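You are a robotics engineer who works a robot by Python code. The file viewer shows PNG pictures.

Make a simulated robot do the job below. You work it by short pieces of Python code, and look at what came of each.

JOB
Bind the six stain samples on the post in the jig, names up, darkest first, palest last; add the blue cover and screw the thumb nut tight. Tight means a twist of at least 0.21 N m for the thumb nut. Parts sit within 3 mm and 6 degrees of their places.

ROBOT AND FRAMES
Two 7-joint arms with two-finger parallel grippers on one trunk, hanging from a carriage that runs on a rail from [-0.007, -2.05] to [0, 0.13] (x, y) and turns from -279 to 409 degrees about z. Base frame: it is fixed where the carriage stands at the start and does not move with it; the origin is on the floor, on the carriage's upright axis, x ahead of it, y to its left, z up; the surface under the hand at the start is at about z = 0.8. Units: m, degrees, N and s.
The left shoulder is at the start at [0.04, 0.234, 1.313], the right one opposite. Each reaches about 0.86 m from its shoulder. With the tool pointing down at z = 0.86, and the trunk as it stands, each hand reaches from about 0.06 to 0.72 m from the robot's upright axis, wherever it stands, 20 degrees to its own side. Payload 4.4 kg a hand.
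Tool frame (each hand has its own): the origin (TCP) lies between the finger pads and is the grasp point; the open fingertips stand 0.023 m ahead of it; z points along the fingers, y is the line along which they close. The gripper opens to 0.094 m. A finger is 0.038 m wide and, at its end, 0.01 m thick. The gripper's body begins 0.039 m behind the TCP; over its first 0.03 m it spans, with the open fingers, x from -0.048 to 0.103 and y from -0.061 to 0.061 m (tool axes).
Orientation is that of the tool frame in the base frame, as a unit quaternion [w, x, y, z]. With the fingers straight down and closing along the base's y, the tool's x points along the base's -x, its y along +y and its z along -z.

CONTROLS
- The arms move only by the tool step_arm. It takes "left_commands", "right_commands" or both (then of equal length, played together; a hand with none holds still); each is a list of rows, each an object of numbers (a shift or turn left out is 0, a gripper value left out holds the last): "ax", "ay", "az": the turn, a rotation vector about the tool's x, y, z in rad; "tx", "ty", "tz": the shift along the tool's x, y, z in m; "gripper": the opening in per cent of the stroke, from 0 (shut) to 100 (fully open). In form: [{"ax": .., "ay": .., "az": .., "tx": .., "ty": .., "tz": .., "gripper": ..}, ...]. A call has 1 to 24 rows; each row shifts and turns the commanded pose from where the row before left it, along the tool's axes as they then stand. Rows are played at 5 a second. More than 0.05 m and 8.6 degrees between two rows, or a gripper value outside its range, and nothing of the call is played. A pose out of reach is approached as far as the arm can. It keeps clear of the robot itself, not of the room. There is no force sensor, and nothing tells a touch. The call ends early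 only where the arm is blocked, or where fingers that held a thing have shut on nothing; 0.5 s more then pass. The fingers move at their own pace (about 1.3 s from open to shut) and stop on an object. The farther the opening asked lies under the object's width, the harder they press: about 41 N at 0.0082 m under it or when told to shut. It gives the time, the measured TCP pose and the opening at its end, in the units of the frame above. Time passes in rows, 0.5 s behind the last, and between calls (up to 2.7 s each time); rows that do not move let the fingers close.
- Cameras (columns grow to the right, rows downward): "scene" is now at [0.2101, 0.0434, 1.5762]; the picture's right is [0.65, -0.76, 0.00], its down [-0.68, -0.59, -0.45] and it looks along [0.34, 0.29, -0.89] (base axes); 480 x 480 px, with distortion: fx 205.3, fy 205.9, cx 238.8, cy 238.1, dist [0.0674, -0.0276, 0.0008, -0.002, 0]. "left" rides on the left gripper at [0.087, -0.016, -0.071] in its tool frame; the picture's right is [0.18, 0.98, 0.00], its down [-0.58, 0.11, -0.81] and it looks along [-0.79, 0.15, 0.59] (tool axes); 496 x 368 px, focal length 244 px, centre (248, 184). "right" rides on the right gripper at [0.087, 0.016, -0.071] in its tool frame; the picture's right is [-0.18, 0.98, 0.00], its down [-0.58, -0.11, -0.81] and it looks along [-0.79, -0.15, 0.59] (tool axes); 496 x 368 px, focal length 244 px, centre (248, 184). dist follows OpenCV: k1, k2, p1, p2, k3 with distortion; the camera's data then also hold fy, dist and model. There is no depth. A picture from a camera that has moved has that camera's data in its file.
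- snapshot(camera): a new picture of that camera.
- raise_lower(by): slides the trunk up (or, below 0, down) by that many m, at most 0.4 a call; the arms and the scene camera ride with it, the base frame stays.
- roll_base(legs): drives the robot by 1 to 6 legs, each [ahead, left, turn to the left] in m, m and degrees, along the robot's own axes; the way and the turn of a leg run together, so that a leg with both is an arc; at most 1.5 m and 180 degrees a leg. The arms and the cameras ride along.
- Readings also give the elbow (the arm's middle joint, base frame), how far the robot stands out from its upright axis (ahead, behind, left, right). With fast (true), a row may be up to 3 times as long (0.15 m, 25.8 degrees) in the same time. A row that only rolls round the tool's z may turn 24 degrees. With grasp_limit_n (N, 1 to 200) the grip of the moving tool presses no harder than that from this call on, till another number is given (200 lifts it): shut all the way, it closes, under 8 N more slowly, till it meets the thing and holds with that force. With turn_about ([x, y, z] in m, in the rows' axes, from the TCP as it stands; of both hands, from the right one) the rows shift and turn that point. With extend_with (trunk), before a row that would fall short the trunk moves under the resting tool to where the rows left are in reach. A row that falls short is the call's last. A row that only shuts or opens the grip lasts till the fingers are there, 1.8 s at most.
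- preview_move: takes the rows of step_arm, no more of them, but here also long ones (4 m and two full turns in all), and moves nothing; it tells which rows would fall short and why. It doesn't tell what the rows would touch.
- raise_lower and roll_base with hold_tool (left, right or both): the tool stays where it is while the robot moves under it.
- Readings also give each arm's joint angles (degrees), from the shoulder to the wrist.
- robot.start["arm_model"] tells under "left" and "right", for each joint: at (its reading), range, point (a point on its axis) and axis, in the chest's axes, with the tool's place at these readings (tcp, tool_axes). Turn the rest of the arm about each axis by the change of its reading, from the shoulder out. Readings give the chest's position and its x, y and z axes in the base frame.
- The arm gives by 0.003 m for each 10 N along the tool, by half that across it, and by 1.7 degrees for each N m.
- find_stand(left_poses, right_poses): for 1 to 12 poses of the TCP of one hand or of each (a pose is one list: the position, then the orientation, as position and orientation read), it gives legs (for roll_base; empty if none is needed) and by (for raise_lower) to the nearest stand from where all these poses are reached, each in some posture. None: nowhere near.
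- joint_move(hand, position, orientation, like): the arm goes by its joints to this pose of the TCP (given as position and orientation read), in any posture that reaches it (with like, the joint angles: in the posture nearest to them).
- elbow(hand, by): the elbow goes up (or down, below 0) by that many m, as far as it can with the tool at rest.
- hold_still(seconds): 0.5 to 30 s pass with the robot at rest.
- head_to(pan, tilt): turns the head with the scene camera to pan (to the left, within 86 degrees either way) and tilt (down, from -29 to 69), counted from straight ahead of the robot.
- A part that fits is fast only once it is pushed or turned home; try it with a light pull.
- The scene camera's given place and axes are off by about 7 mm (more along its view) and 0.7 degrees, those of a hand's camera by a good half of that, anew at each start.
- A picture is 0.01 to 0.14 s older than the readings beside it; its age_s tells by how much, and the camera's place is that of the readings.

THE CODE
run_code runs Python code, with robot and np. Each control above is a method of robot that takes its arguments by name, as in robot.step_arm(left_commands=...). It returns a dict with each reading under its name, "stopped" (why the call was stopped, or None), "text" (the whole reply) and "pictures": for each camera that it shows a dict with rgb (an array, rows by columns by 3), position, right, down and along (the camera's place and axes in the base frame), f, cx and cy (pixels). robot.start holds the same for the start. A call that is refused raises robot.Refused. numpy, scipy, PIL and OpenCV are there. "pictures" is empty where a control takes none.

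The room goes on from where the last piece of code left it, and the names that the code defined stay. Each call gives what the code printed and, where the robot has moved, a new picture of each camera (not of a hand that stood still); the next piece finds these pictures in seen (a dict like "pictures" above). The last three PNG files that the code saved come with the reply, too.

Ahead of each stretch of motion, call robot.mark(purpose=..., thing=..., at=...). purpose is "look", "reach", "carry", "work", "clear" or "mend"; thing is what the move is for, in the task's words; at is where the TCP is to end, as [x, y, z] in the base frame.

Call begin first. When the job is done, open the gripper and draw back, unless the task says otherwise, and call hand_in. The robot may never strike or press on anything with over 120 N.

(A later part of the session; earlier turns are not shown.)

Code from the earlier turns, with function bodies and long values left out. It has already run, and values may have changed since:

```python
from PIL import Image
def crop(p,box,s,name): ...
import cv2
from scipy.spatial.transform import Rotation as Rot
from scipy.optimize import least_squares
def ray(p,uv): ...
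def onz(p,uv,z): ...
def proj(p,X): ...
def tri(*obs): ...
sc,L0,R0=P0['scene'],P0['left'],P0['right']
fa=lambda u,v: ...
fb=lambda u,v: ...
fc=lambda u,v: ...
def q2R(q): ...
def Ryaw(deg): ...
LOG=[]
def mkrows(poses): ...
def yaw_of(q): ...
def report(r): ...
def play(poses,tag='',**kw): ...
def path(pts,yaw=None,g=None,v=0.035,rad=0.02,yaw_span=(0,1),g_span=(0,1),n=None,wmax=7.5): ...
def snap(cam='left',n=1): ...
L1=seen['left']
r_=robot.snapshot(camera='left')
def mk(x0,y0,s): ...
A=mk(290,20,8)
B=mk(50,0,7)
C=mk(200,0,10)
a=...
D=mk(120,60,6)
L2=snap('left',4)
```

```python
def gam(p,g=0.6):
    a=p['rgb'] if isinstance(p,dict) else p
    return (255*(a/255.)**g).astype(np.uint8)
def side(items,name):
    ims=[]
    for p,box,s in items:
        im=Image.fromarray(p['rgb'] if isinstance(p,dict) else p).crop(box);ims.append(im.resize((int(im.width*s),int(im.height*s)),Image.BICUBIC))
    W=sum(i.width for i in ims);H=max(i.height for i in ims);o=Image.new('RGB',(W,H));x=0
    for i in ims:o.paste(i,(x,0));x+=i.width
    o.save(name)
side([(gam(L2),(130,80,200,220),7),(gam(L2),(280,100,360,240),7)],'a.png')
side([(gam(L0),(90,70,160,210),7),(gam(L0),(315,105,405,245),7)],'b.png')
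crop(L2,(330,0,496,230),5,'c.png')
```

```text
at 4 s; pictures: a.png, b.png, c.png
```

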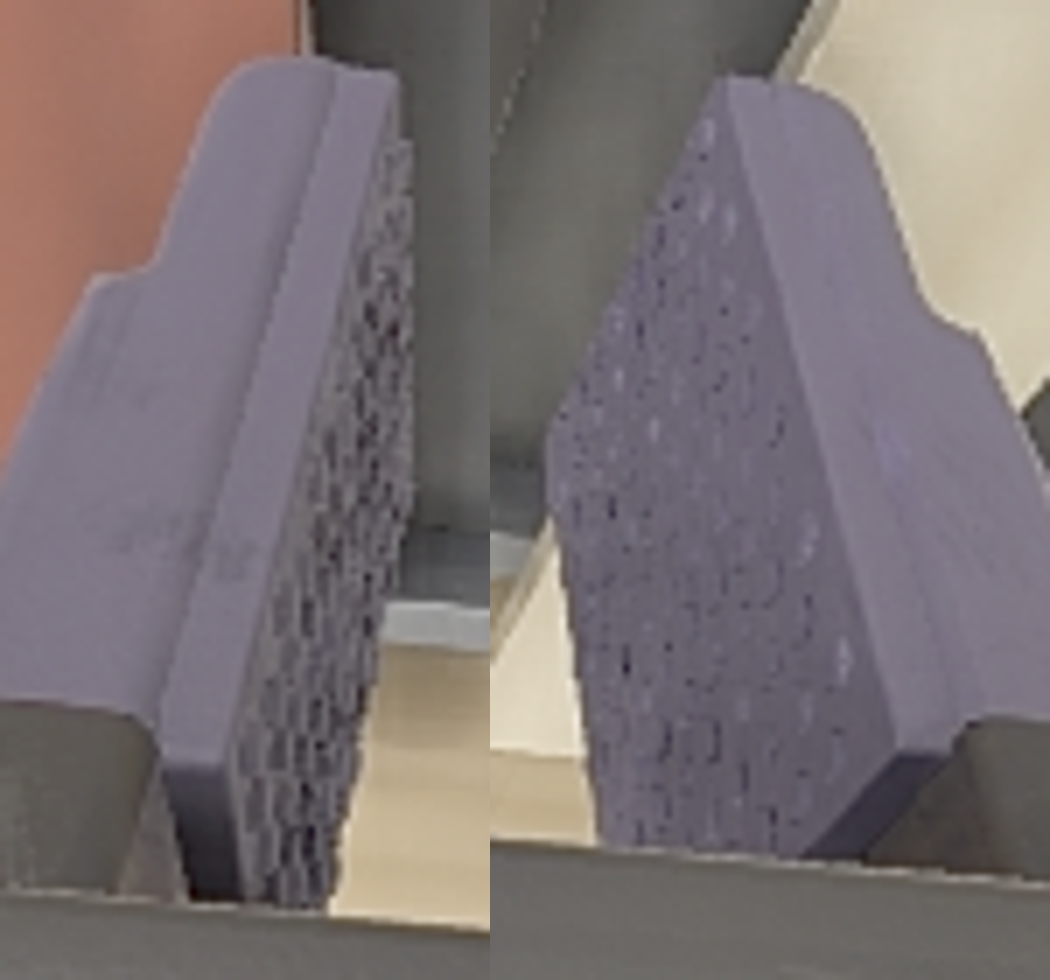

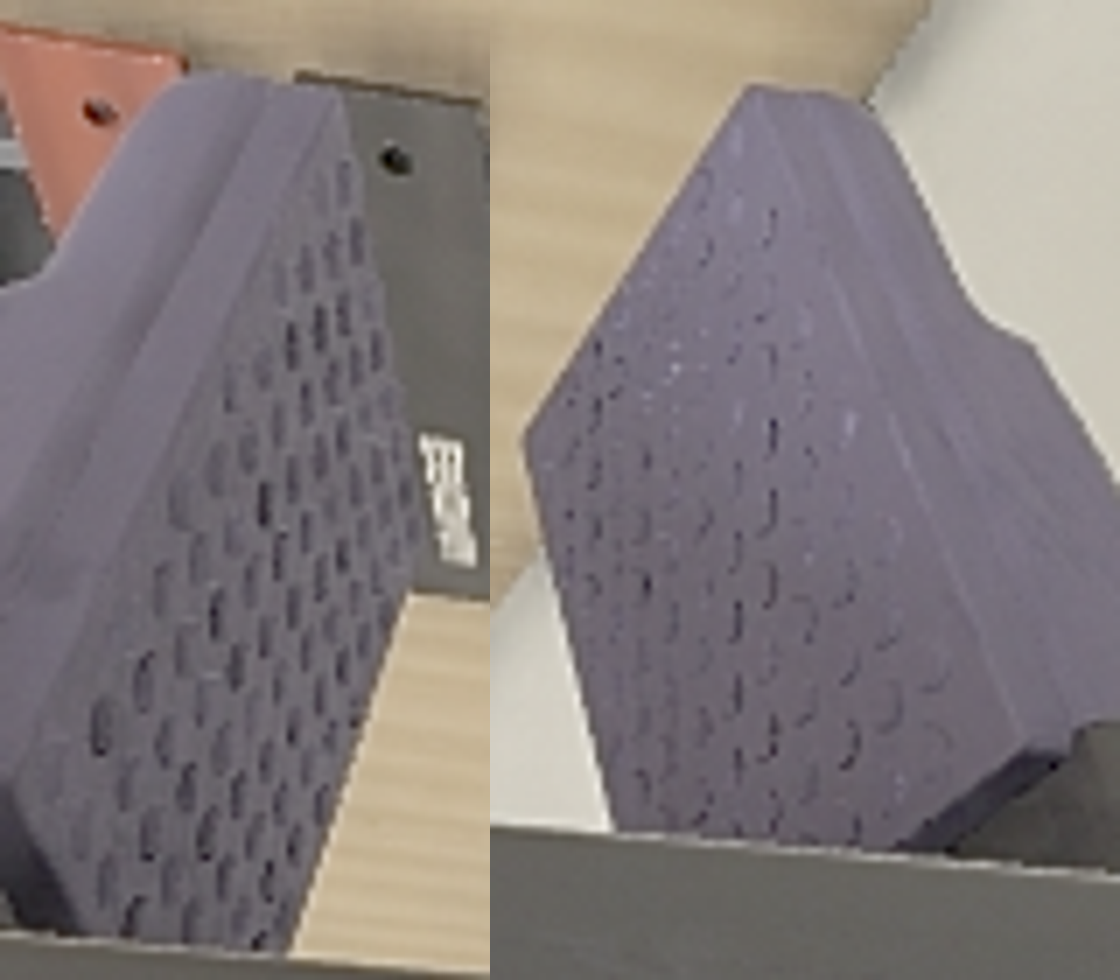

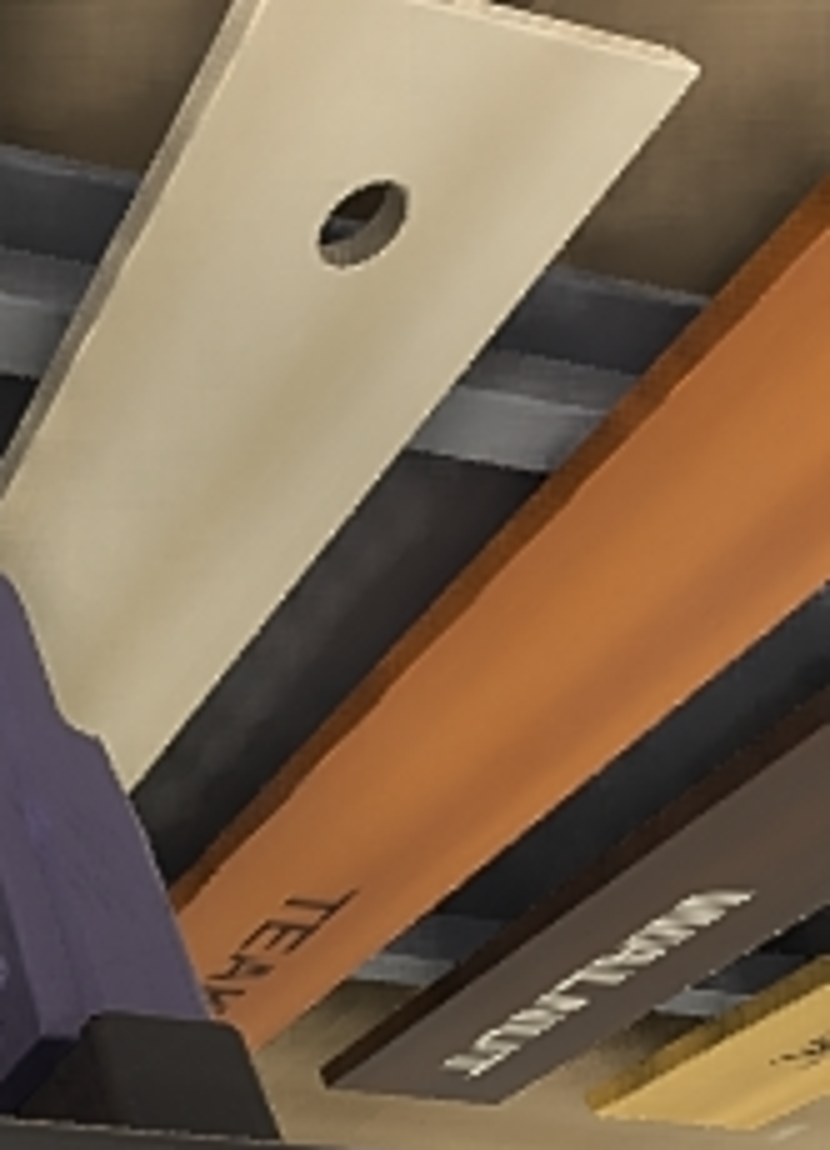

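```python
def mk(x0,y0,s): return lambda u,v:(x0+u/s,y0+v/s)
# nominal mount
al=np.array([-0.7922,0.1490,0.5916]);rt=np.array([0.1846,0.9828,0.0]);al/=np.linalg.norm(al);rt-=al*(rt@al);rt/=np.linalg.norm(rt);dn=np.cross(al,rt)
RC0=Rot.from_matrix(np.c_[rt,dn,al]);PC0=np.array([0.087,-0.016,-0.071]);print(dn)
F=243.5
def camT(m): return PC0+m[:3],RC0*Rot.from_rotvec(m[3:6])
def mkcam(m,p=None,R=None):
    pc,Rc=camT(m)
    if p is not None: pc=np.array(p)+R.apply(pc);Rc=R*Rc
    M=Rc.as_matrix();return dict(position=pc,right=M[:,0],down=M[:,1],along=M[:,2],f=F*(1+m[6]),cx=248.,cy=184.)
FING=[(0.0548,-1,'nt',(186.7,90.4),.4),(0.0548,-1,'ft',(189.0,148.6),3),(0.0548,-1,'nb',(162.3,189.3),.5),
(0.0548,1,'nt',(313.4,110.6),.4),(0.0548,1,'ft',(287.7,162.1),.6),(0.0548,1,'nb',(338.6,207.4),.5),
(0.0942,-1,'nt',(138.7,82.6),.4),(0.0942,-1,'ft',(151.1,144.3),1.5),(0.0942,-1,'nb',(91.1,182.9),.7),
(0.0942,1,'nt',(352.1,117),.4),(0.0942,1,'ft',(319.6,167.9),.5),(0.0942,1,'nb',(392.1,211.7),.5)]
def fres(m,g):
    c=mkcam(m);o=[]
    for w,s,k,uv,sg in FING:
        X=[g[0]*(1 if k[0]=='n' else -1),s*(w/2+g[3]),g[1] if k[1]=='t' else g[2]]
        o+=list((proj(c,X)-uv)/sg)
    return o+[(g[0]-.018)/.002,(g[1]-.0228)/.0003,(g[2]+.022)/.005,g[3]/.0003]
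f=least_squares(lambda x:np.r_[fres(x[:7],x[7:]),x[:3]/.004,x[3:6]/.007,x[6]/.003],np.r_[np.zeros(7),.018,.023,-.022,0],x_scale=.001)
print(f.x,f.fun.round(1))
VIEWS={'L0':(np.array([0.3749,0.3662,1.1019]),Ryaw(0)),'L1':(np.array([0.378,0.2748,0.935]),Ryaw(0)),'L2':(np.array([0.5879,0.2308,0.8683]),Ryaw(0))}
print({a:b for a,b in L2.items() if a!='rgb'})
A=mk(290,20,8);B=mk(50,0,7);C=mk(200,0,10);D=mk(120,60,6);E=mk(130,150,6);G=mk(100,0,4);H=mk(330,0,5);FB=mk(0,0,3.5)
OBS=[('postbase','L1',A(405,560),1),('postbase','L0',C(405,35),1),
('stop1','L1',A(165,748),.6),('stop1','L0',C(250,270),.6),('stop2','L1',A(415,792),.6),('stop2','L0',C(492,320),.6),
('pinF','L1',B(964,866),.5),('pinF','L0',FB(447,63),.7),('plc','L1',B(114,642),.6),('plc','L0',FB(160,22),.7),
('h_eb','L0',D(159,197),.4),('h_eb','L1',E(360,181),.4),('h_eb','L2',G(684,65),.4),
('h_ma','L0',D(398,234),.4),('h_ma','L1',E(659,213),.4),('h_ma','L2',H(363,224),.4),
('h_te','L0',D(627,270),.4),('h_te','L1',E(943,243),.4),
('ma_nl','L0',D(481,191),.5),('ma_nl','L1',E(769,177),.5),('ma_nl','L2',H(701,69),.4),
('ma_fr','L0',D(347,593),.5),('ma_fr','L2',G(700,826),.5),
('eb_fl','L0',D(282,580),.5),('eb_fl','L2',G(602,815),.4),
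('wa_fr','L0',D(703,634),.5),('wa_fr','L2',H(328,1090),.5),('wa_fl','L0',D(808,643),.5),('wa_fl','L2',H(497,1105),.5),
('oa_fr','L0',D(868,655),.5),('oa_fr','L2',H(595,1117),.5),('oa_fl','L0',D(973,665),.5),('oa_fl','L2',H(752,1131),.6)]
def BA(extra=None,verbose=True,init=None):
    names=sorted({o[0] for o in OBS});vs=list(VIEWS);nv=len(vs)
    m0=CAL['m'];X0=[]
    for n in names:
        ob=[(mkcam(m0,*VIEWS[v]),uv) for k,v,uv,s in OBS if k==n]
        X0.append(tri(*ob)[0] if len(ob)>1 else onz(ob[0][0],ob[0][1],.82))
    def un(x):
        dv=x[11:11+6*nv].reshape(-1,6);X=dict(zip(names,x[11+6*nv:].reshape(-1,3)))
        cams={v:mkcam(x[:7],VIEWS[v][0]+d[:3],Rot.from_rotvec(d[3:])*VIEWS[v][1]) for v,d in zip(vs,dv)}
        return dv,X,cams
    def res(x):
        dv,X,cams=un(x)
        o=[(proj(cams[v],X[k])-uv)/s for k,v,uv,s in OBS]
        return np.r_[np.ravel(o),fres(x[:7],x[7:11]),x[:3]/.004,x[3:6]/.007,x[6]/.003,dv[:,:3].ravel()/.0004,dv[:,3:].ravel()/.0015,extra(X) if extra else []]
    f=least_squares(res,np.r_[m0,CAL['g'],np.zeros(6*nv),np.ravel(X0)],x_scale=.001,loss='soft_l1',f_scale=2)
    dv,X,cams=un(f.x);sd=np.sqrt(np.diag(np.linalg.pinv(f.jac.T@f.jac)))
    CAL.update(m=f.x[:7],g=f.x[7:11],X=X,cams=cams,dv=dict(zip(vs,dv)))
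    if verbose:
        print('m',f.x[:7],'sd',sd[:7],'g',f.x[7:11],'cost',f.cost,len(f.fun))
        for v,d in zip(vs,dv):print(v,d)
        for i,n in enumerate(names):print(n,X[n],sd[11+6*nv+3*i:][:3])
        for i,o in enumerate(OBS):
            if np.abs(f.fun[2*i:2*i+2]).max()>2:print('big',o[:2],f.fun[2*i:2*i+2])
CAL=dict(m=f.x[:7],g=f.x[7:])
BA()
```

```text
[-0.5815  0.1092 -0.8062]
[-0.0061  0.0017  0.0006  0.0062  0.0029  0.0046 -0.0005  0.0184  0.0228 -0.0285  0.0008] [ 1.6 -0.  -0.3  0.7  0.5  0.6 -1.  -0.1  0.2  1.7 -0.2 -0.9 -0.9 -0.2 -0.6  1.2 -0.5 -0.5  1.  -0.3  0.6 -1.6 -1.   1.   0.2  0.1 -1.3  2.5 -1.5
  0.4  0.2  0.9  0.4  0.7 -0.2]
{'position': array([0.5029, 0.2145, 0.9386]), 'right': array([-0.1841,  0.9829,  0.0002]), 'down': array([0.5828, 0.109 , 0.8053]), 'along': array([ 0.7915,  0.1483, -0.5929]), 'f': 243.5, 'cx': 248.0, 'cy': 184.0, 'age_s': 0.033}
m [-0.0062  0.0018  0.      0.01    0.0015  0.005  -0.0004] sd [0.0006 0.0002 0.0007 0.0024 0.002  0.0014 0.0027] g [ 0.0184  0.0228 -0.0288  0.0008] cost 18.605218806034834 119
L0 [ 0.     -0.0001 -0.     -0.0003  0.0002 -0.    ]
L1 [-0.0002  0.     -0.0001 -0.0003  0.0005 -0.0001]
L2 [ 0.0002  0.0001  0.0001  0.0003 -0.0002 -0.0003]
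eb_fl [0.694  0.2545 0.8193] [0.0028 0.0008 0.002 ]
h_eb [0.5447 0.2343 0.8204] [0.0008 0.0004 0.0013]
h_ma [0.5447 0.2971 0.8207] [0.0007 0.0006 0.0011]
h_te [0.5448 0.3601 0.8205] [0.0017 0.0008 0.0018]
ma_fr [0.6935 0.2775 0.8204] [0.0026 0.0009 0.0019]
ma_nl [0.5287 0.3179 0.8195] [0.0007 0.0007 0.0011]
oa_fl [0.6942 0.5065 0.82  ] [0.0016 0.0018 0.0015]
oa_fr [0.6935 0.4659 0.8209] [0.0016 0.0017 0.0014]
pinF [0.4254 0.2382 0.8558] [0.0015 0.0006 0.002 ]
plc [0.4494 0.1241 0.8082] [0.0023 0.0023 0.0035]
postbase [0.4014 0.3639 0.8117] [0.0015 0.0013 0.0031]
stop1 [0.4311 0.3482 0.8099] [0.0013 0.0009 0.0022]
stop2 [0.4312 0.3809 0.8106] [0.0013 0.001  0.0021]
wa_fl [0.6934 0.4428 0.82  ] [0.0016 0.0016 0.0015]
wa_fr [0.694  0.404  0.8201] [0.0017 0.0015 0.0015]
at 4 s; pictures: none, as the robot has not moved
```

```python
from scipy.ndimage import map_coordinates,gaussian_filter
def fres(m,g):
    c=mkcam(m);o=[]
    for w,s,k,uv,sg in FING:
        X=[g[0]*(1 if k[0]=='n' else -1),s*(w/2+g[3]),g[1] if k[1]=='t' else g[2]]
        o+=list((proj(c,X)-uv)/sg)
    return o+[(g[0]-.0185)/.001,(g[1]-.0228)/.0003,(g[2]+.025)/.01,g[3]/.0015]
BA()
def samp(img,uv):
    return np.stack([map_coordinates(img[...,c].astype(float),[uv[...,1]-.5,uv[...,0]-.5],order=1,mode='nearest') for c in range(3)],-1)
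def edge_pts(img,c,Xa,Xb,n=25,w=4):
    X=np.linspace(Xa,Xb,n);uv=proj(c,X);t=uv[-1]-uv[0];t/=np.linalg.norm(t);nn=np.array([-t[1],t[0]]);s=np.arange(-w,w+.01,.25);out=[]
    for q in uv:
        if not(2<q[0]<494 and 2<q[1]<366):continue
        pr=np.mean([samp(img,q+k*t+s[:,None]*nn) for k in(-1,0,1)],0);gd=np.linalg.norm(pr[4:]-pr[:-4],axis=1);i=gd.argmax()
        lo,hi=max(0,i-3),min(len(gd),i+4);wt=gd[lo:hi]**2;out.append(q+nn*(s[2:-2][lo:hi]@wt/wt.sum()))
    return np.array(out)
def ortho(p,c,z,x0,x1,y0,y1,res=0.00025):
    xs=np.arange(x1,x0,-res);ys=np.arange(y1,y0,-res);X,Y=np.meshgrid(xs,ys,indexing='ij')
    uv=proj(c,np.c_[X.ravel(),Y.ravel(),np.full(X.size,z)]).reshape(*X.shape,2).astype(np.float32)-.5
    im=cv2.remap(p['rgb'] if isinstance(p,dict) else p,uv[...,0],uv[...,1],cv2.INTER_CUBIC)
    return im,(lambda x,y:(int(round((y1-y)/res)),int(round((x1-x)/res))))
c=CAL['cams']['L2'];zt=CAL['X']['h_eb'][2];ye=CAL['X']['h_eb'][1]
for y in (ye-.0425,ye-.02,ye+.02,ye+.0825):
    e=edge_pts(gam(L2),c,[0.55,y,zt],[0.68 if abs(y-ye)<.03 else .58,y,zt]);W=np.array([onz(c,q,zt) for q in e]);k=np.polyfit(W[:,0]-.59,W[:,1],1)
    print(np.degrees(k[0]),k[1],np.std(W[:,1]-np.polyval(k,W[:,0]-.59)))
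im,tp=ortho(gam(L2),c,zt,.51,.71,.08,.52,.0004);Image.fromarray(im).save('a.png')
im,tp=ortho(gam(L0),CAL['cams']['L0'],zt,.51,.71,.08,.52,.0004);Image.fromarray(im).save('b.png')
```

```text
m [-0.0055  0.0017 -0.0007  0.0098  0.0016  0.0051 -0.0004] sd [0.0006 0.0002 0.0007 0.0024 0.0021 0.0014 0.0027] g [ 0.0185  0.0228 -0.0292  0.0012] cost 14.301825967430574 119
L0 [ 0.     -0.0002 -0.     -0.0004  0.0002 -0.0001]
L1 [-0.0002  0.     -0.0001 -0.0003  0.0005 -0.0001]
L2 [ 0.0002  0.0001  0.0002  0.0003 -0.0002 -0.0004]
eb_fl [0.6934 0.2544 0.8201] [0.0028 0.0008 0.002 ]
h_eb [0.5441 0.2342 0.8212] [0.0008 0.0004 0.0013]
h_ma [0.5441 0.297  0.8214] [0.0007 0.0006 0.0011]
h_te [0.5441 0.36   0.8213] [0.0017 0.0008 0.0018]
ma_fr [0.6929 0.2775 0.8212] [0.0026 0.0009 0.0019]
ma_nl [0.5281 0.3178 0.8202] [0.0007 0.0007 0.0011]
oa_fl [0.6936 0.5064 0.8209] [0.0016 0.0018 0.0015]
oa_fr [0.6928 0.4658 0.8218] [0.0016 0.0017 0.0015]
pinF [0.4248 0.2381 0.8565] [0.0015 0.0006 0.002 ]
plc [0.4488 0.124  0.8089] [0.0023 0.0023 0.0035]
postbase [0.4007 0.3639 0.8125] [0.0015 0.0013 0.0031]
stop1 [0.4305 0.3481 0.8107] [0.0014 0.0009 0.0022]
stop2 [0.4305 0.3808 0.8114] [0.0013 0.001  0.0021]
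wa_fl [0.6927 0.4427 0.8209] [0.0016 0.0016 0.0015]
wa_fr [0.6933 0.4039 0.8209] [0.0017 0.0015 0.0015]
1.5793415767525993 0.1925895002661881 0.0004858109450191886
-0.11742196046130086 0.214172864811455 0.00043131108167102024
-0.20594273147864353 0.25426049599604716 0.00020557007350183122
-0.062392436322916134 0.31713219626874734 4.227501758354354e-05
at 4 s; pictures: a.png, b.png
```

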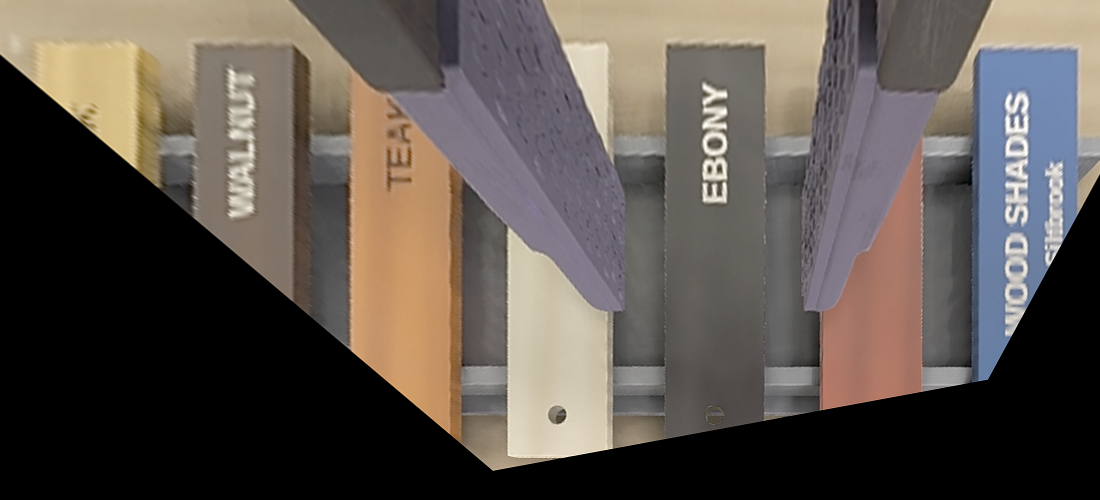

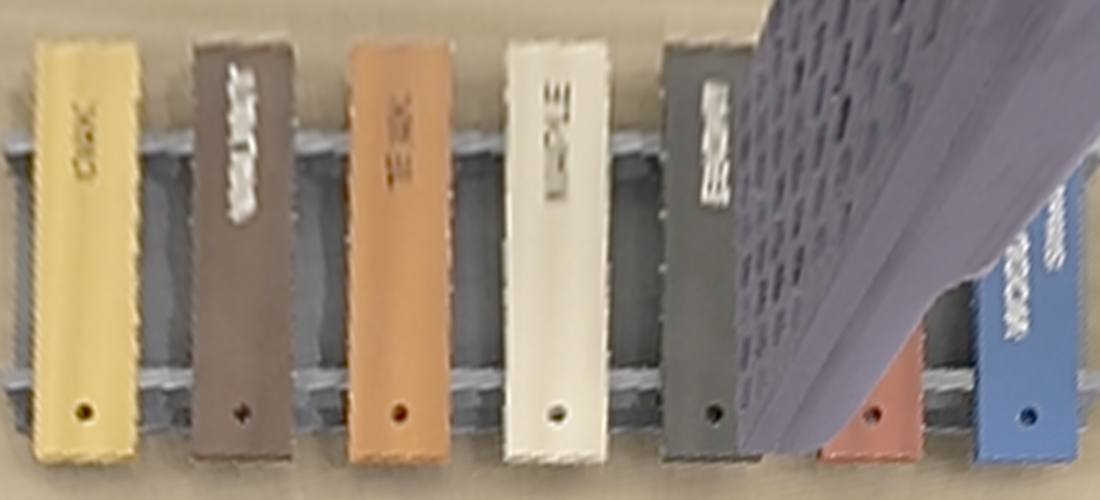

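```python
YS=dict(cover=0.1082,mahogany=0.1712,ebony=0.2342,maple=0.2972,teak=0.3601,walnut=0.4231,oak=0.4861)
XG,ZG=0.590,0.837
robot.mark(purpose='reach',thing='ebony stain sample',at=[XG,YS['ebony'],ZG])
ps=path([[XG,YS['ebony'],0.853],[XG,YS['ebony'],ZG]],n=4)
ps+=[(ps[-1][0],0.0,None),(ps[-1][0],0.0,0)]
r=play(ps,'grasp_eb',grasp_limit_n=25)
L3=snap('left',4)
crop(gam(L3),(150,0,400,200),5,'a.png')
```

```text
t 6.6 stopped None pos [0.5902 0.2335 0.8367] cmd [0.59   0.2342 0.837 ] ypr [0.11 0.11 0.11] cmdyaw 0.0 w 0.0391 j [42.0, 22.2, -48.9, 61.5, 44.0, -82.8, 25.9]
at 7 s; pictures: scene, left, a.png
```

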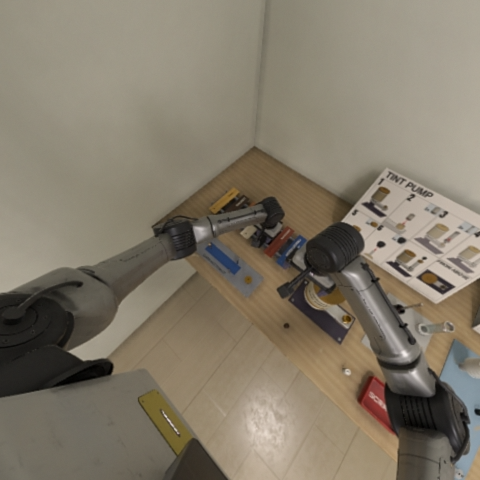

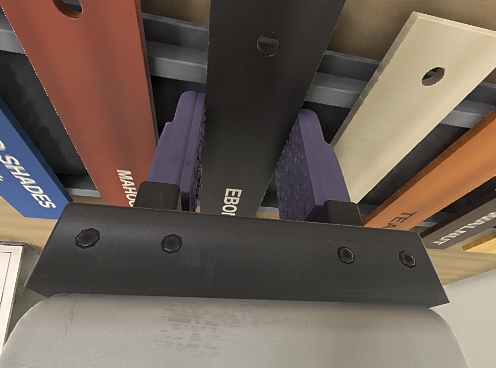

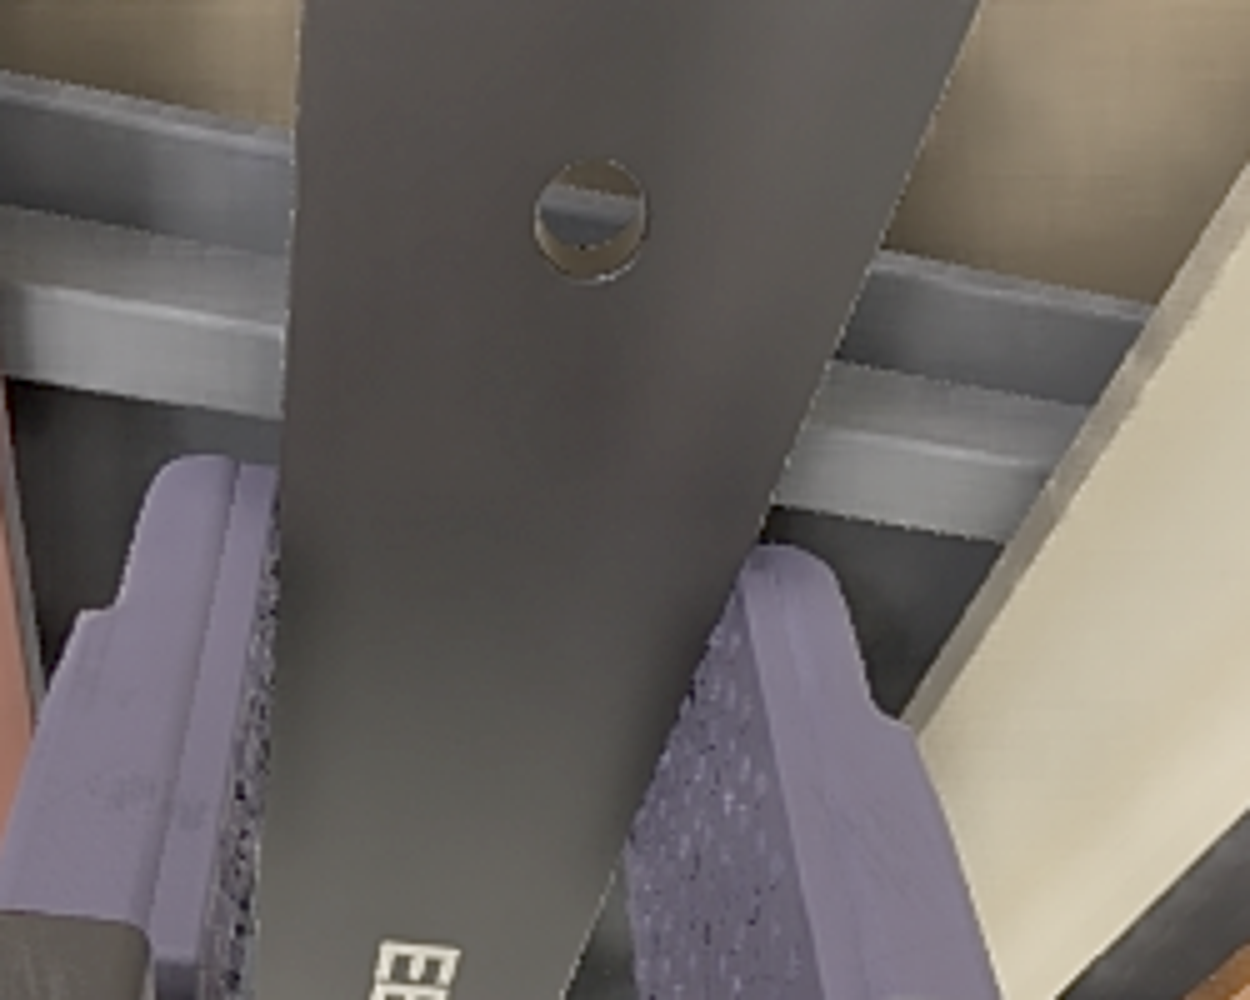

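```python
def fit_circle(img,c,X0,r0,w=3,arc=(0,360),n=36,it=3,fixr=False,show=False):
    X0=np.array(X0,float);r=r0
    for _ in range(it):
        pts=[];s=np.arange(-w,w+.01,.25)
        for a in np.radians(np.linspace(*arc,n,endpoint=False)):
            e=np.array([np.cos(a),np.sin(a),0]);tt=np.array([-np.sin(a),np.cos(a),0]);q=proj(c,X0+r*e);t=proj(c,X0+r*e+1e-4*tt)-q;t/=np.linalg.norm(t);nn=np.array([-t[1],t[0]])
            pr=samp(img,q+s[:,None]*nn);gd=np.linalg.norm(pr[4:]-pr[:-4],axis=1);i=gd.argmax();lo,hi=max(0,i-3),min(len(gd),i+4);wt=gd[lo:hi]**2+1e-9
            pts.append(onz(c,q+nn*(s[2:-2][lo:hi]@wt/wt.sum()),X0[2])[:2])
        pts=np.array(pts)
        f=least_squares(lambda x:np.r_[np.linalg.norm(pts-x[:2],axis=1)-x[2],(x[2]-r0)*(30 if fixr else 0)],np.r_[X0[:2],r],loss='soft_l1',f_scale=1e-4,x_scale=1e-3)
        X0[:2]=f.x[:2];r=f.x[2];w=max(1.5,w*.6)
    return X0,r,np.std(f.fun)
def draw(p,c,curves,box,s,name,g=.7):
    im=Image.fromarray(gam(p,g)).crop(box);im=np.array(im.resize((im.width*s,im.height*s),Image.BICUBIC))
    for cv,col in curves:
        uv=(np.atleast_2d(proj(c,np.array(cv)))-box[:2])*s
        if len(uv)==1:cv2.drawMarker(im,tuple(int(v) for v in uv[0]),col,cv2.MARKER_CROSS,12,1)
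        else:cv2.polylines(im,[(uv*16).astype(np.int32)],False,col,1,cv2.LINE_AA,4)
    if name:Image.fromarray(im).save(name)
    return im
def circ(X,r):
    a=np.linspace(0,2*np.pi,50);return np.array(X)+r*np.c_[np.cos(a),np.sin(a),0*a]
def held(p,x0=0.046,name='a.png',z=0.0158):
    c=mkcam(CAL['m']);img=gam(p);ks=[]
    for y in(-.02,.02):
        e=np.r_[edge_pts(img,c,[.056,y,z],[.022,y,z],w=3),edge_pts(img,c,[-.035,y,z],[-.055,y,z],n=8,w=2)];W=np.array([onz(c,q,z) for q in e])
        ks.append(least_squares(lambda k:k[0]*(W[:,0]-x0)+k[1]-W[:,1],[0,y],loss='soft_l1',f_scale=1e-4).x)
    h,r,sd=fit_circle(img,c,[x0,(ks[0][1]+ks[1][1])/2,z],.0037)
    print('edges deg',np.degrees([k[0] for k in ks]).round(2),'y',[round(k[1],5) for k in ks],'hole',h.round(5),'r',round(r,5),'sd',round(sd,5))
    draw(p,c,[(circ(h,r),(0,255,0))]+[([[x,k[1]+k[0]*(x-x0),z] for x in(.06,-.06)],(255,0,0)) for k in ks],(170,0,370,130),6,name)
    return h
h=held(L3)
VIEWS['L3']=(np.array([0.590,0.2340,0.837]),Ryaw(0))
robot.mark(purpose='carry',thing='ebony stain sample',at=[0.4007,0.318,0.834])
r=play(path([[XG,YS['ebony'],0.897],[0.434,0.318,0.893]],yaw=-90,yaw_span=(.12,1),rad=0.03,wmax=8),'carry_eb')
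L4=snap('left',4)
h=held(L4,name='b.png')
crop(gam(L4,.8),(90,0,250,130),8,'c.png')
```

```text
edges deg [ 0.13 -0.32] y [np.float64(-0.02011), np.float64(0.01974)] hole [ 0.0457 -0.0003  0.0158] r 0.00375 sd 0.00011
t 10.5 stopped None pos [0.4338 0.3168 0.894 ] cmd [0.434 0.318 0.893] ypr [-90.24  -0.16   0.16] cmdyaw -90.0 w 0.0391 j [34.7, 54.6, -60.0, 105.1, 56.9, -80.5, -45.3]
edges deg [-0.06 -0.09] y [np.float64(-0.02015), np.float64(0.01968)] hole [ 0.0459 -0.0003  0.0158] r 0.00371 sd 9e-05
at 11 s; pictures: scene, left, a.png, b.png, c.png
```

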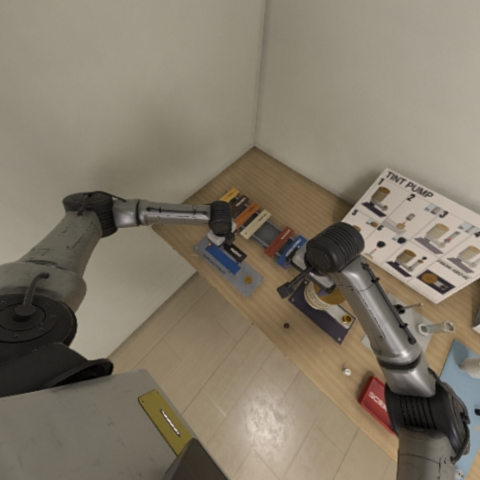

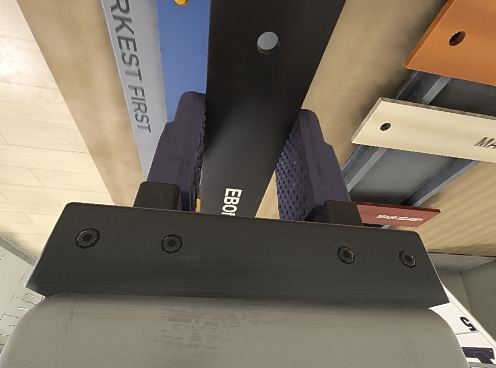

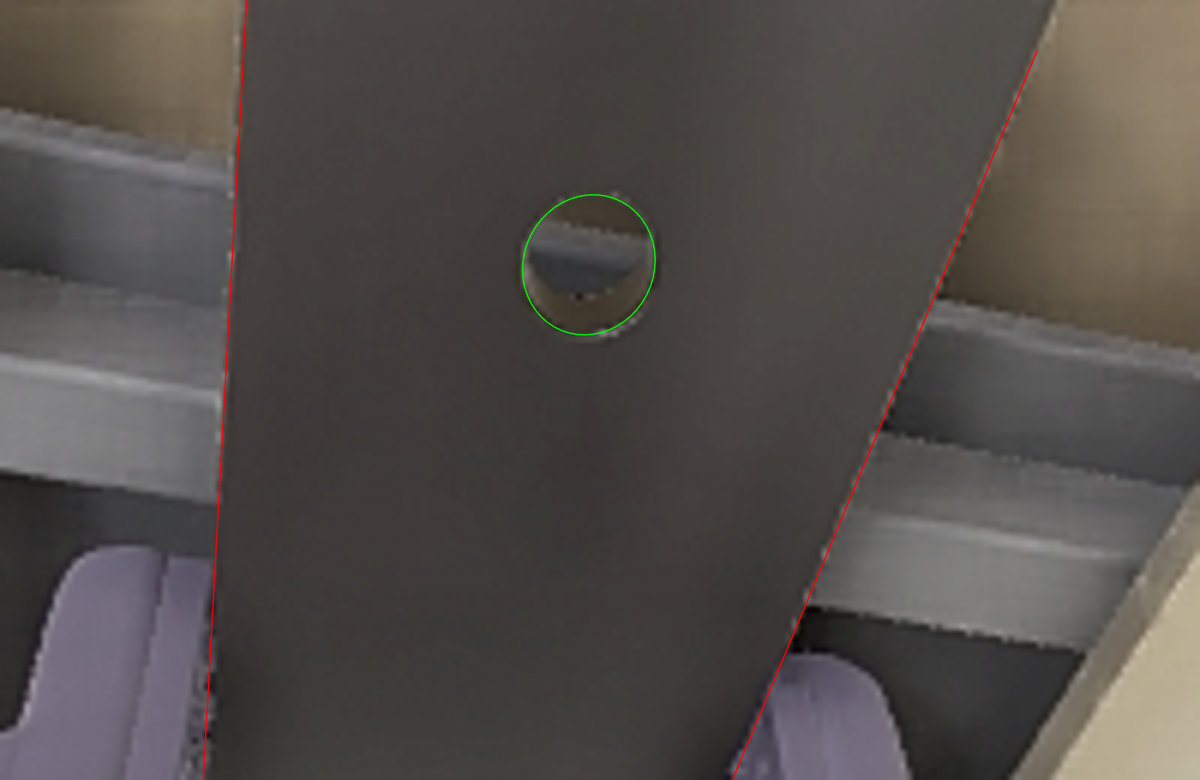

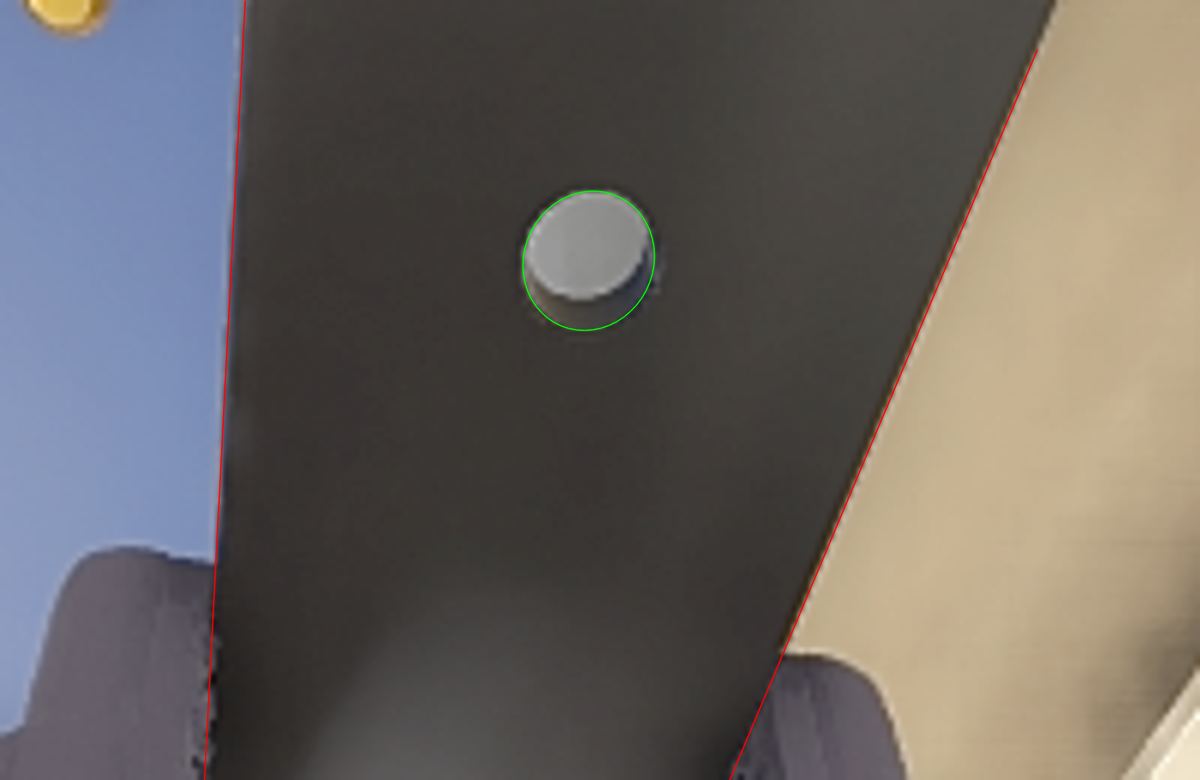

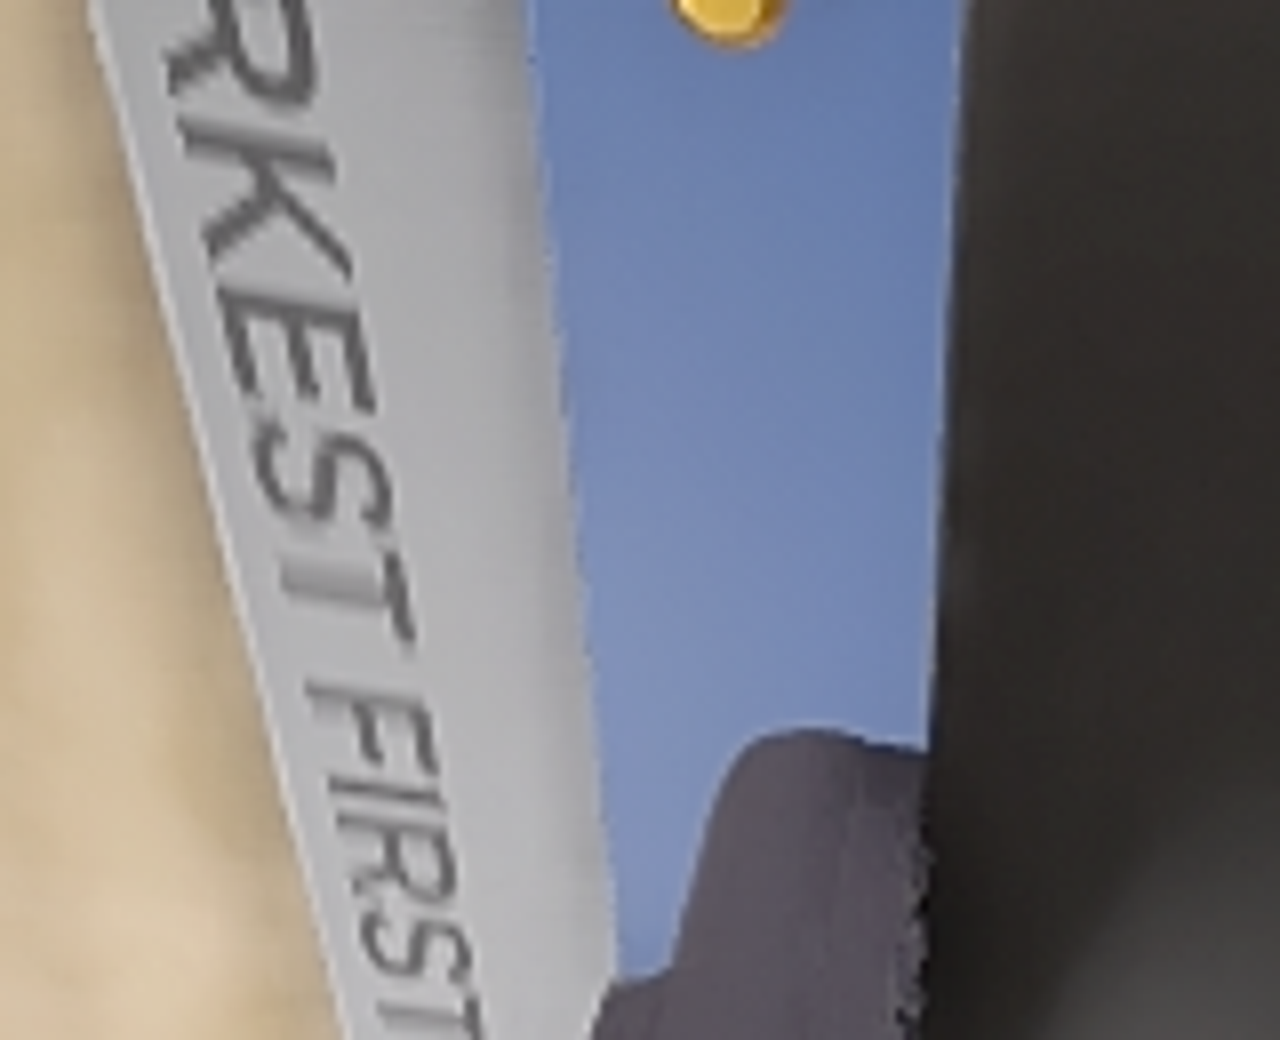

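```python
crop(gam(L4,.8),(346,10,496,160),7,'a.png')
crop(gam(L3,.8),(380,0,496,110),8,'b.png')
crop(gam(L1,.9),(200,0,380,60),7,'c.png')
print({a:b for a,b in L4.items() if a!='rgb'}); print(LOG[-1]['r']['text'])
```

```text
{'position': array([0.418 , 0.4032, 0.9647]), 'right': array([0.9835, 0.1813, 0.0033]), 'down': array([ 0.1047, -0.5822,  0.8063]), 'along': array([ 0.1481, -0.7925, -0.5916]), 'f': 243.5, 'cx': 248.0, 'cy': 184.0, 'age_s': 0.053}
t: 10.5
left_position: [0.4338, 0.3168, 0.894]
left_orientation: [0.002, 0.709, 0.706, 0.0]
left_grip_width: 0.0391
left_joint angles: [34.7, 54.6, -60.0, 105.1, 56.9, -80.5, -45.3]
left_elbow: [0.1908, 0.5255, 1.125]
right_position: [0.4478, 0.0237, 1.0721]
right_orientation: [0.0, 0.0, 1.0, 0.0]
right_grip_width: 0.0942
right_joint angles: [55.4, 8.8, -61.8, 102.4, 57.9, -115.2, 77.4]
right_elbow: [0.358, -0.2662, 1.1113]
left joints allow a turn about the tool's z of: [130.0, -290.0]
trunk travel left (down, up): [-0.45, 0.32]
robot x, y, heading: [-0.0006, 0.0011, -0.1]
stands out: [0.496, 0.094, 0.605, 0.333]
chest position: [0.0005, -0.0002, 1.3125]
chest axes: [[1.0, 0.0, 0.0], [0.0, 1.0, 0.0], [0.0, 0.0, 1.0]]
head pan, tilt: [40.9, 63.4]
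at 11 s; pictures: a.png, b.png, c.png
```

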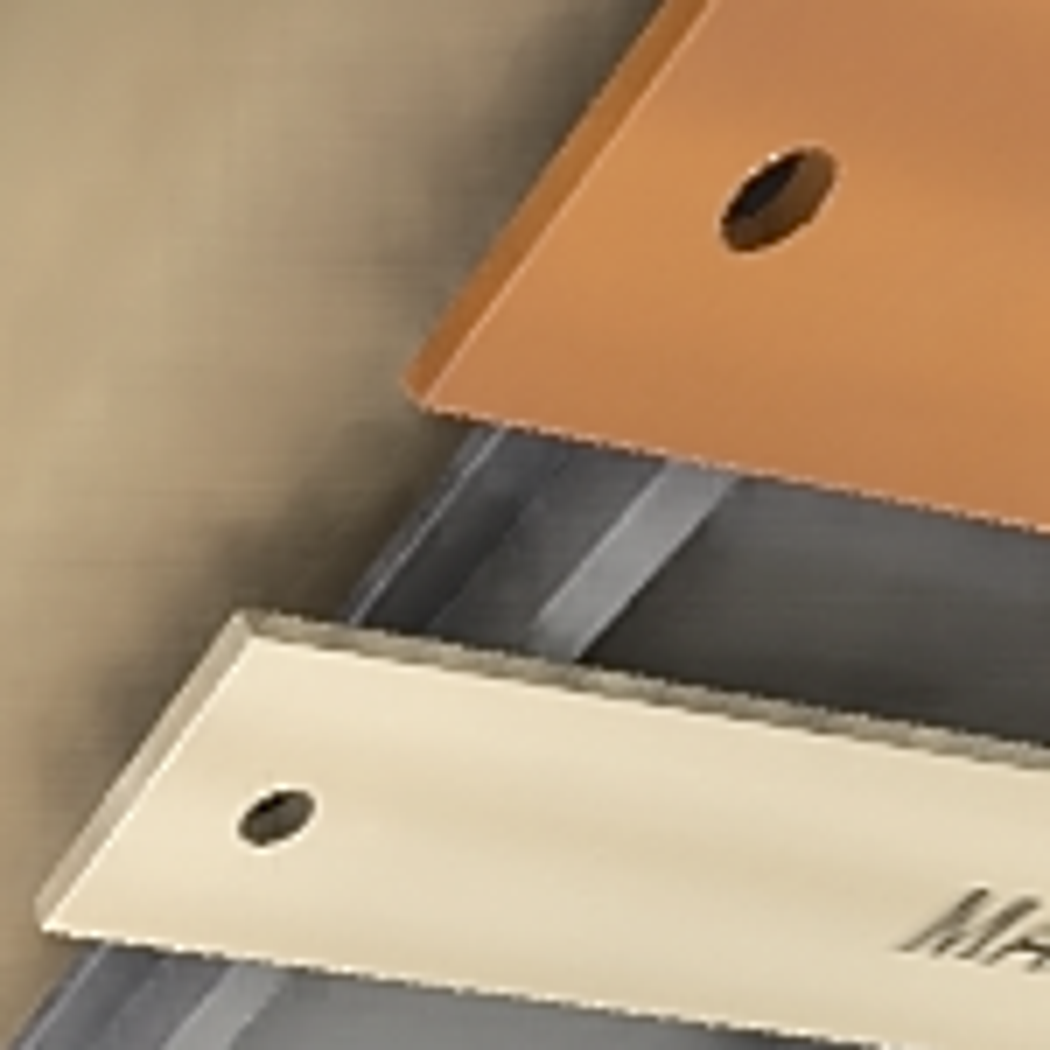

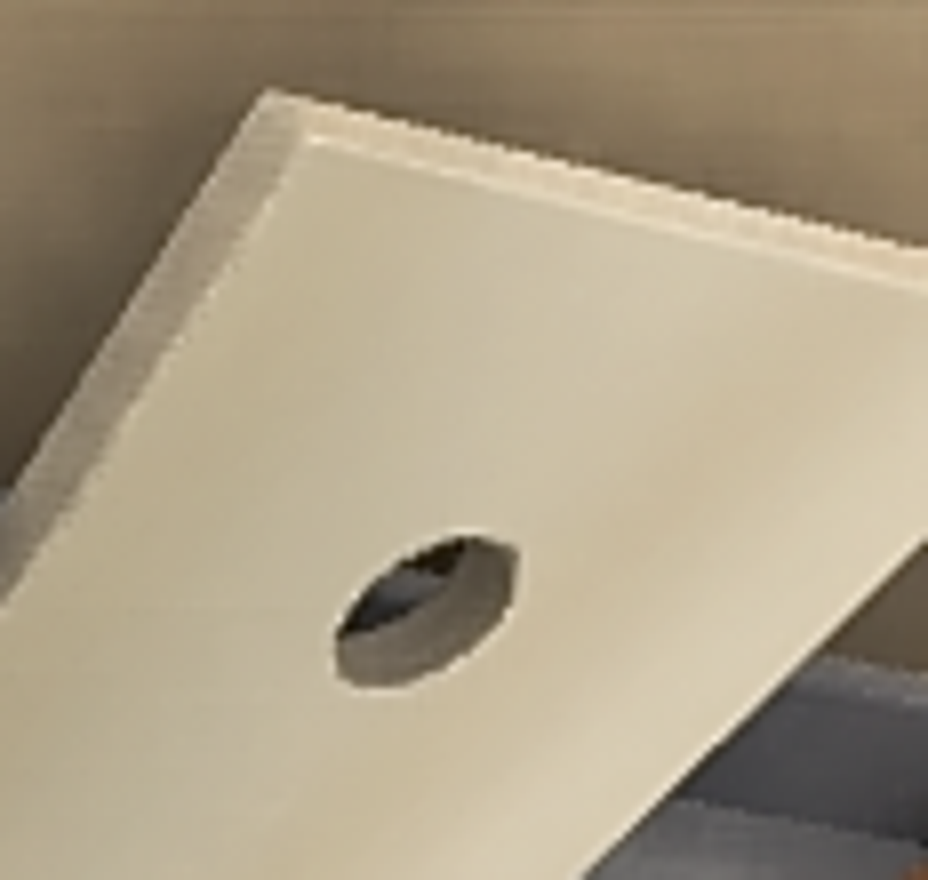

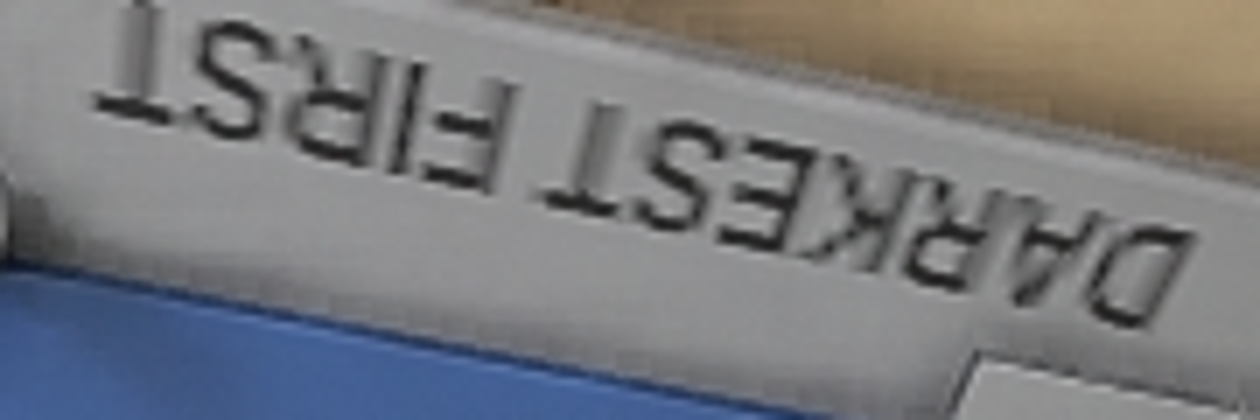

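```python
VIEWS['L4']=(np.array([0.434,0.3175,0.8933]),Ryaw(-90.05))
I=mk(346,10,7);J=mk(380,0,8);K=mk(200,0,7);M=mk(90,0,8);N=mk(150,0,5)
OBS+=[('h_te','L4',I(779,199),.4),('h_ma','L4',I(277,818),.4),('ma_nl','L4',I(252,636),.5),('ma_nr','L4',I(43,930),.5),('ma_nr','L3',J(309,136),.5),('ma_nr','L1',E(578,156),.6),('ma_nr','L0',D(321,167),.6),
('ma_nrb','L3',J(268,88),.5),('ma_nrb','L4',I(35,905),.6),('ma_nrb','L1',E(578,138),.6),
('h_ma','L3',J(427,611),.4),('h_eb','L3',N(591,221),1),
('tT','L1',K(581,207),.5),('tT','L4',M(398,588),.5),('tF','L1',K(486,186),.6),('tF','L4',M(410,698),.6),('tE','L1',K(778,247),.6),('tE','L4',M(345,312),.6),('tE2','L1',K(812,152),.6),('tE2','L4',M(229,296),.6),('tT2','L1',K(134,111),.6),('tT2','L4',M(465,1006),.6),
('tip','L4',M(722,0),.7),('tip','L0',C(400,178),.6)]
def extra(X):
    return np.r_[(X['tip'][:2]-X['postbase'][:2])/.0001,[(X[k][2]-X['h_ma'][2])/.0003 for k in('h_eb','h_te','ma_fr','ma_nl','ma_nr','oa_fl','oa_fr','wa_fl','wa_fr','eb_fl')],(X['ma_nr'][:2]-X['ma_nrb'][:2])/.0001]
BA(extra)
T=CAL['X']['tip'];Pb=CAL['X']['postbase']
def postcurves(T,zb=0.812): return [(circ(T,.002),(0,255,0)),(circ(T-[0,0,.002],.003),(255,0,0)),(circ([T[0],T[1],zb],.003),(255,0,0)),(circ(T-[0,0,.012],.003),(255,0,0))]
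ims=[draw(L0,CAL['cams']['L0'],postcurves(T),(225,0,255,40),14,None),draw(L1,CAL['cams']['L1'],postcurves(T),(330,82,365,128),12,None),draw(L4,CAL['cams']['L4'],postcurves(T),(165,0,200,40),14,None)]
side([(i,(0,0,i.shape[1],i.shape[0]),1) for i in ims],'a.png')
im,tp=ortho(gam(L1,.9),CAL['cams']['L1'],.812,.34,.46,.11,.43,.00025);Image.fromarray(im).save('b.png')
```

```text
m [-0.0059  0.0018 -0.0001  0.0091  0.0017  0.0053  0.0012] sd [0.0005 0.0002 0.0006 0.0018 0.0017 0.0013 0.0025] g [ 0.0184  0.0228 -0.0289  0.0009] cost 29.624745118059202 193
L0 [-0.     -0.0002 -0.0001 -0.0002  0.0006  0.0001]
L1 [-0.0004  0.0002 -0.0002  0.0002  0.0005 -0.0005]
L2 [ 0.0001  0.0003  0.0004  0.0002  0.0003 -0.0001]
L3 [ 0.0003 -0.     -0.0004 -0.0004 -0.0004 -0.0004]
L4 [ 0.     -0.0003  0.0003 -0.0007 -0.0002  0.0001]
eb_fl [0.693  0.2546 0.8205] [0.0011 0.0006 0.0007]
h_eb [0.5447 0.2345 0.8205] [0.0004 0.0003 0.0007]
h_ma [0.5448 0.2978 0.8205] [0.0004 0.0004 0.0007]
h_te [0.545  0.3608 0.8204] [0.0005 0.0004 0.0007]
ma_fr [0.6939 0.2779 0.8205] [0.0011 0.0007 0.0007]
ma_nl [0.5285 0.3177 0.8204] [0.0004 0.0004 0.0007]
ma_nr [0.5285 0.2781 0.8205] [0.0004 0.0003 0.0007]
ma_nrb [0.5285 0.2781 0.8162] [0.0004 0.0003 0.0007]
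oa_fl [0.6941 0.5065 0.8205] [0.0012 0.0014 0.0007]
oa_fr [0.6942 0.4671 0.8206] [0.0011 0.0013 0.0007]
pinF [0.4258 0.2384 0.8553] [0.0014 0.0006 0.0019]
plc [0.4502 0.1236 0.8069] [0.0022 0.0023 0.0034]
postbase [0.4017 0.3636 0.8119] [0.0005 0.0005 0.0016]
stop1 [0.4313 0.3485 0.8099] [0.0012 0.0008 0.0022]
stop2 [0.4313 0.3812 0.8108] [0.0012 0.0009 0.002 ]
tE [0.3654 0.3227 0.8087] [0.0005 0.0005 0.0009]
tE2 [0.3568 0.3222 0.8082] [0.0005 0.0005 0.0009]
tF [0.3652 0.2907 0.8087] [0.0005 0.0005 0.0009]
tT [0.3656 0.3009 0.8084] [0.0005 0.0004 0.0008]
tT2 [0.3651 0.2545 0.8076] [0.0006 0.0006 0.0011]
tip [0.4017 0.3636 0.8579] [0.0004 0.0005 0.0013]
wa_fl [0.6933 0.4429 0.8205] [0.0011 0.0011 0.0007]
wa_fr [0.694  0.4042 0.8205] [0.0011 0.001  0.0007]
big ('ma_nl', 'L0') [-2.1435  0.4264]
at 11 s; pictures: a.png, b.png
```

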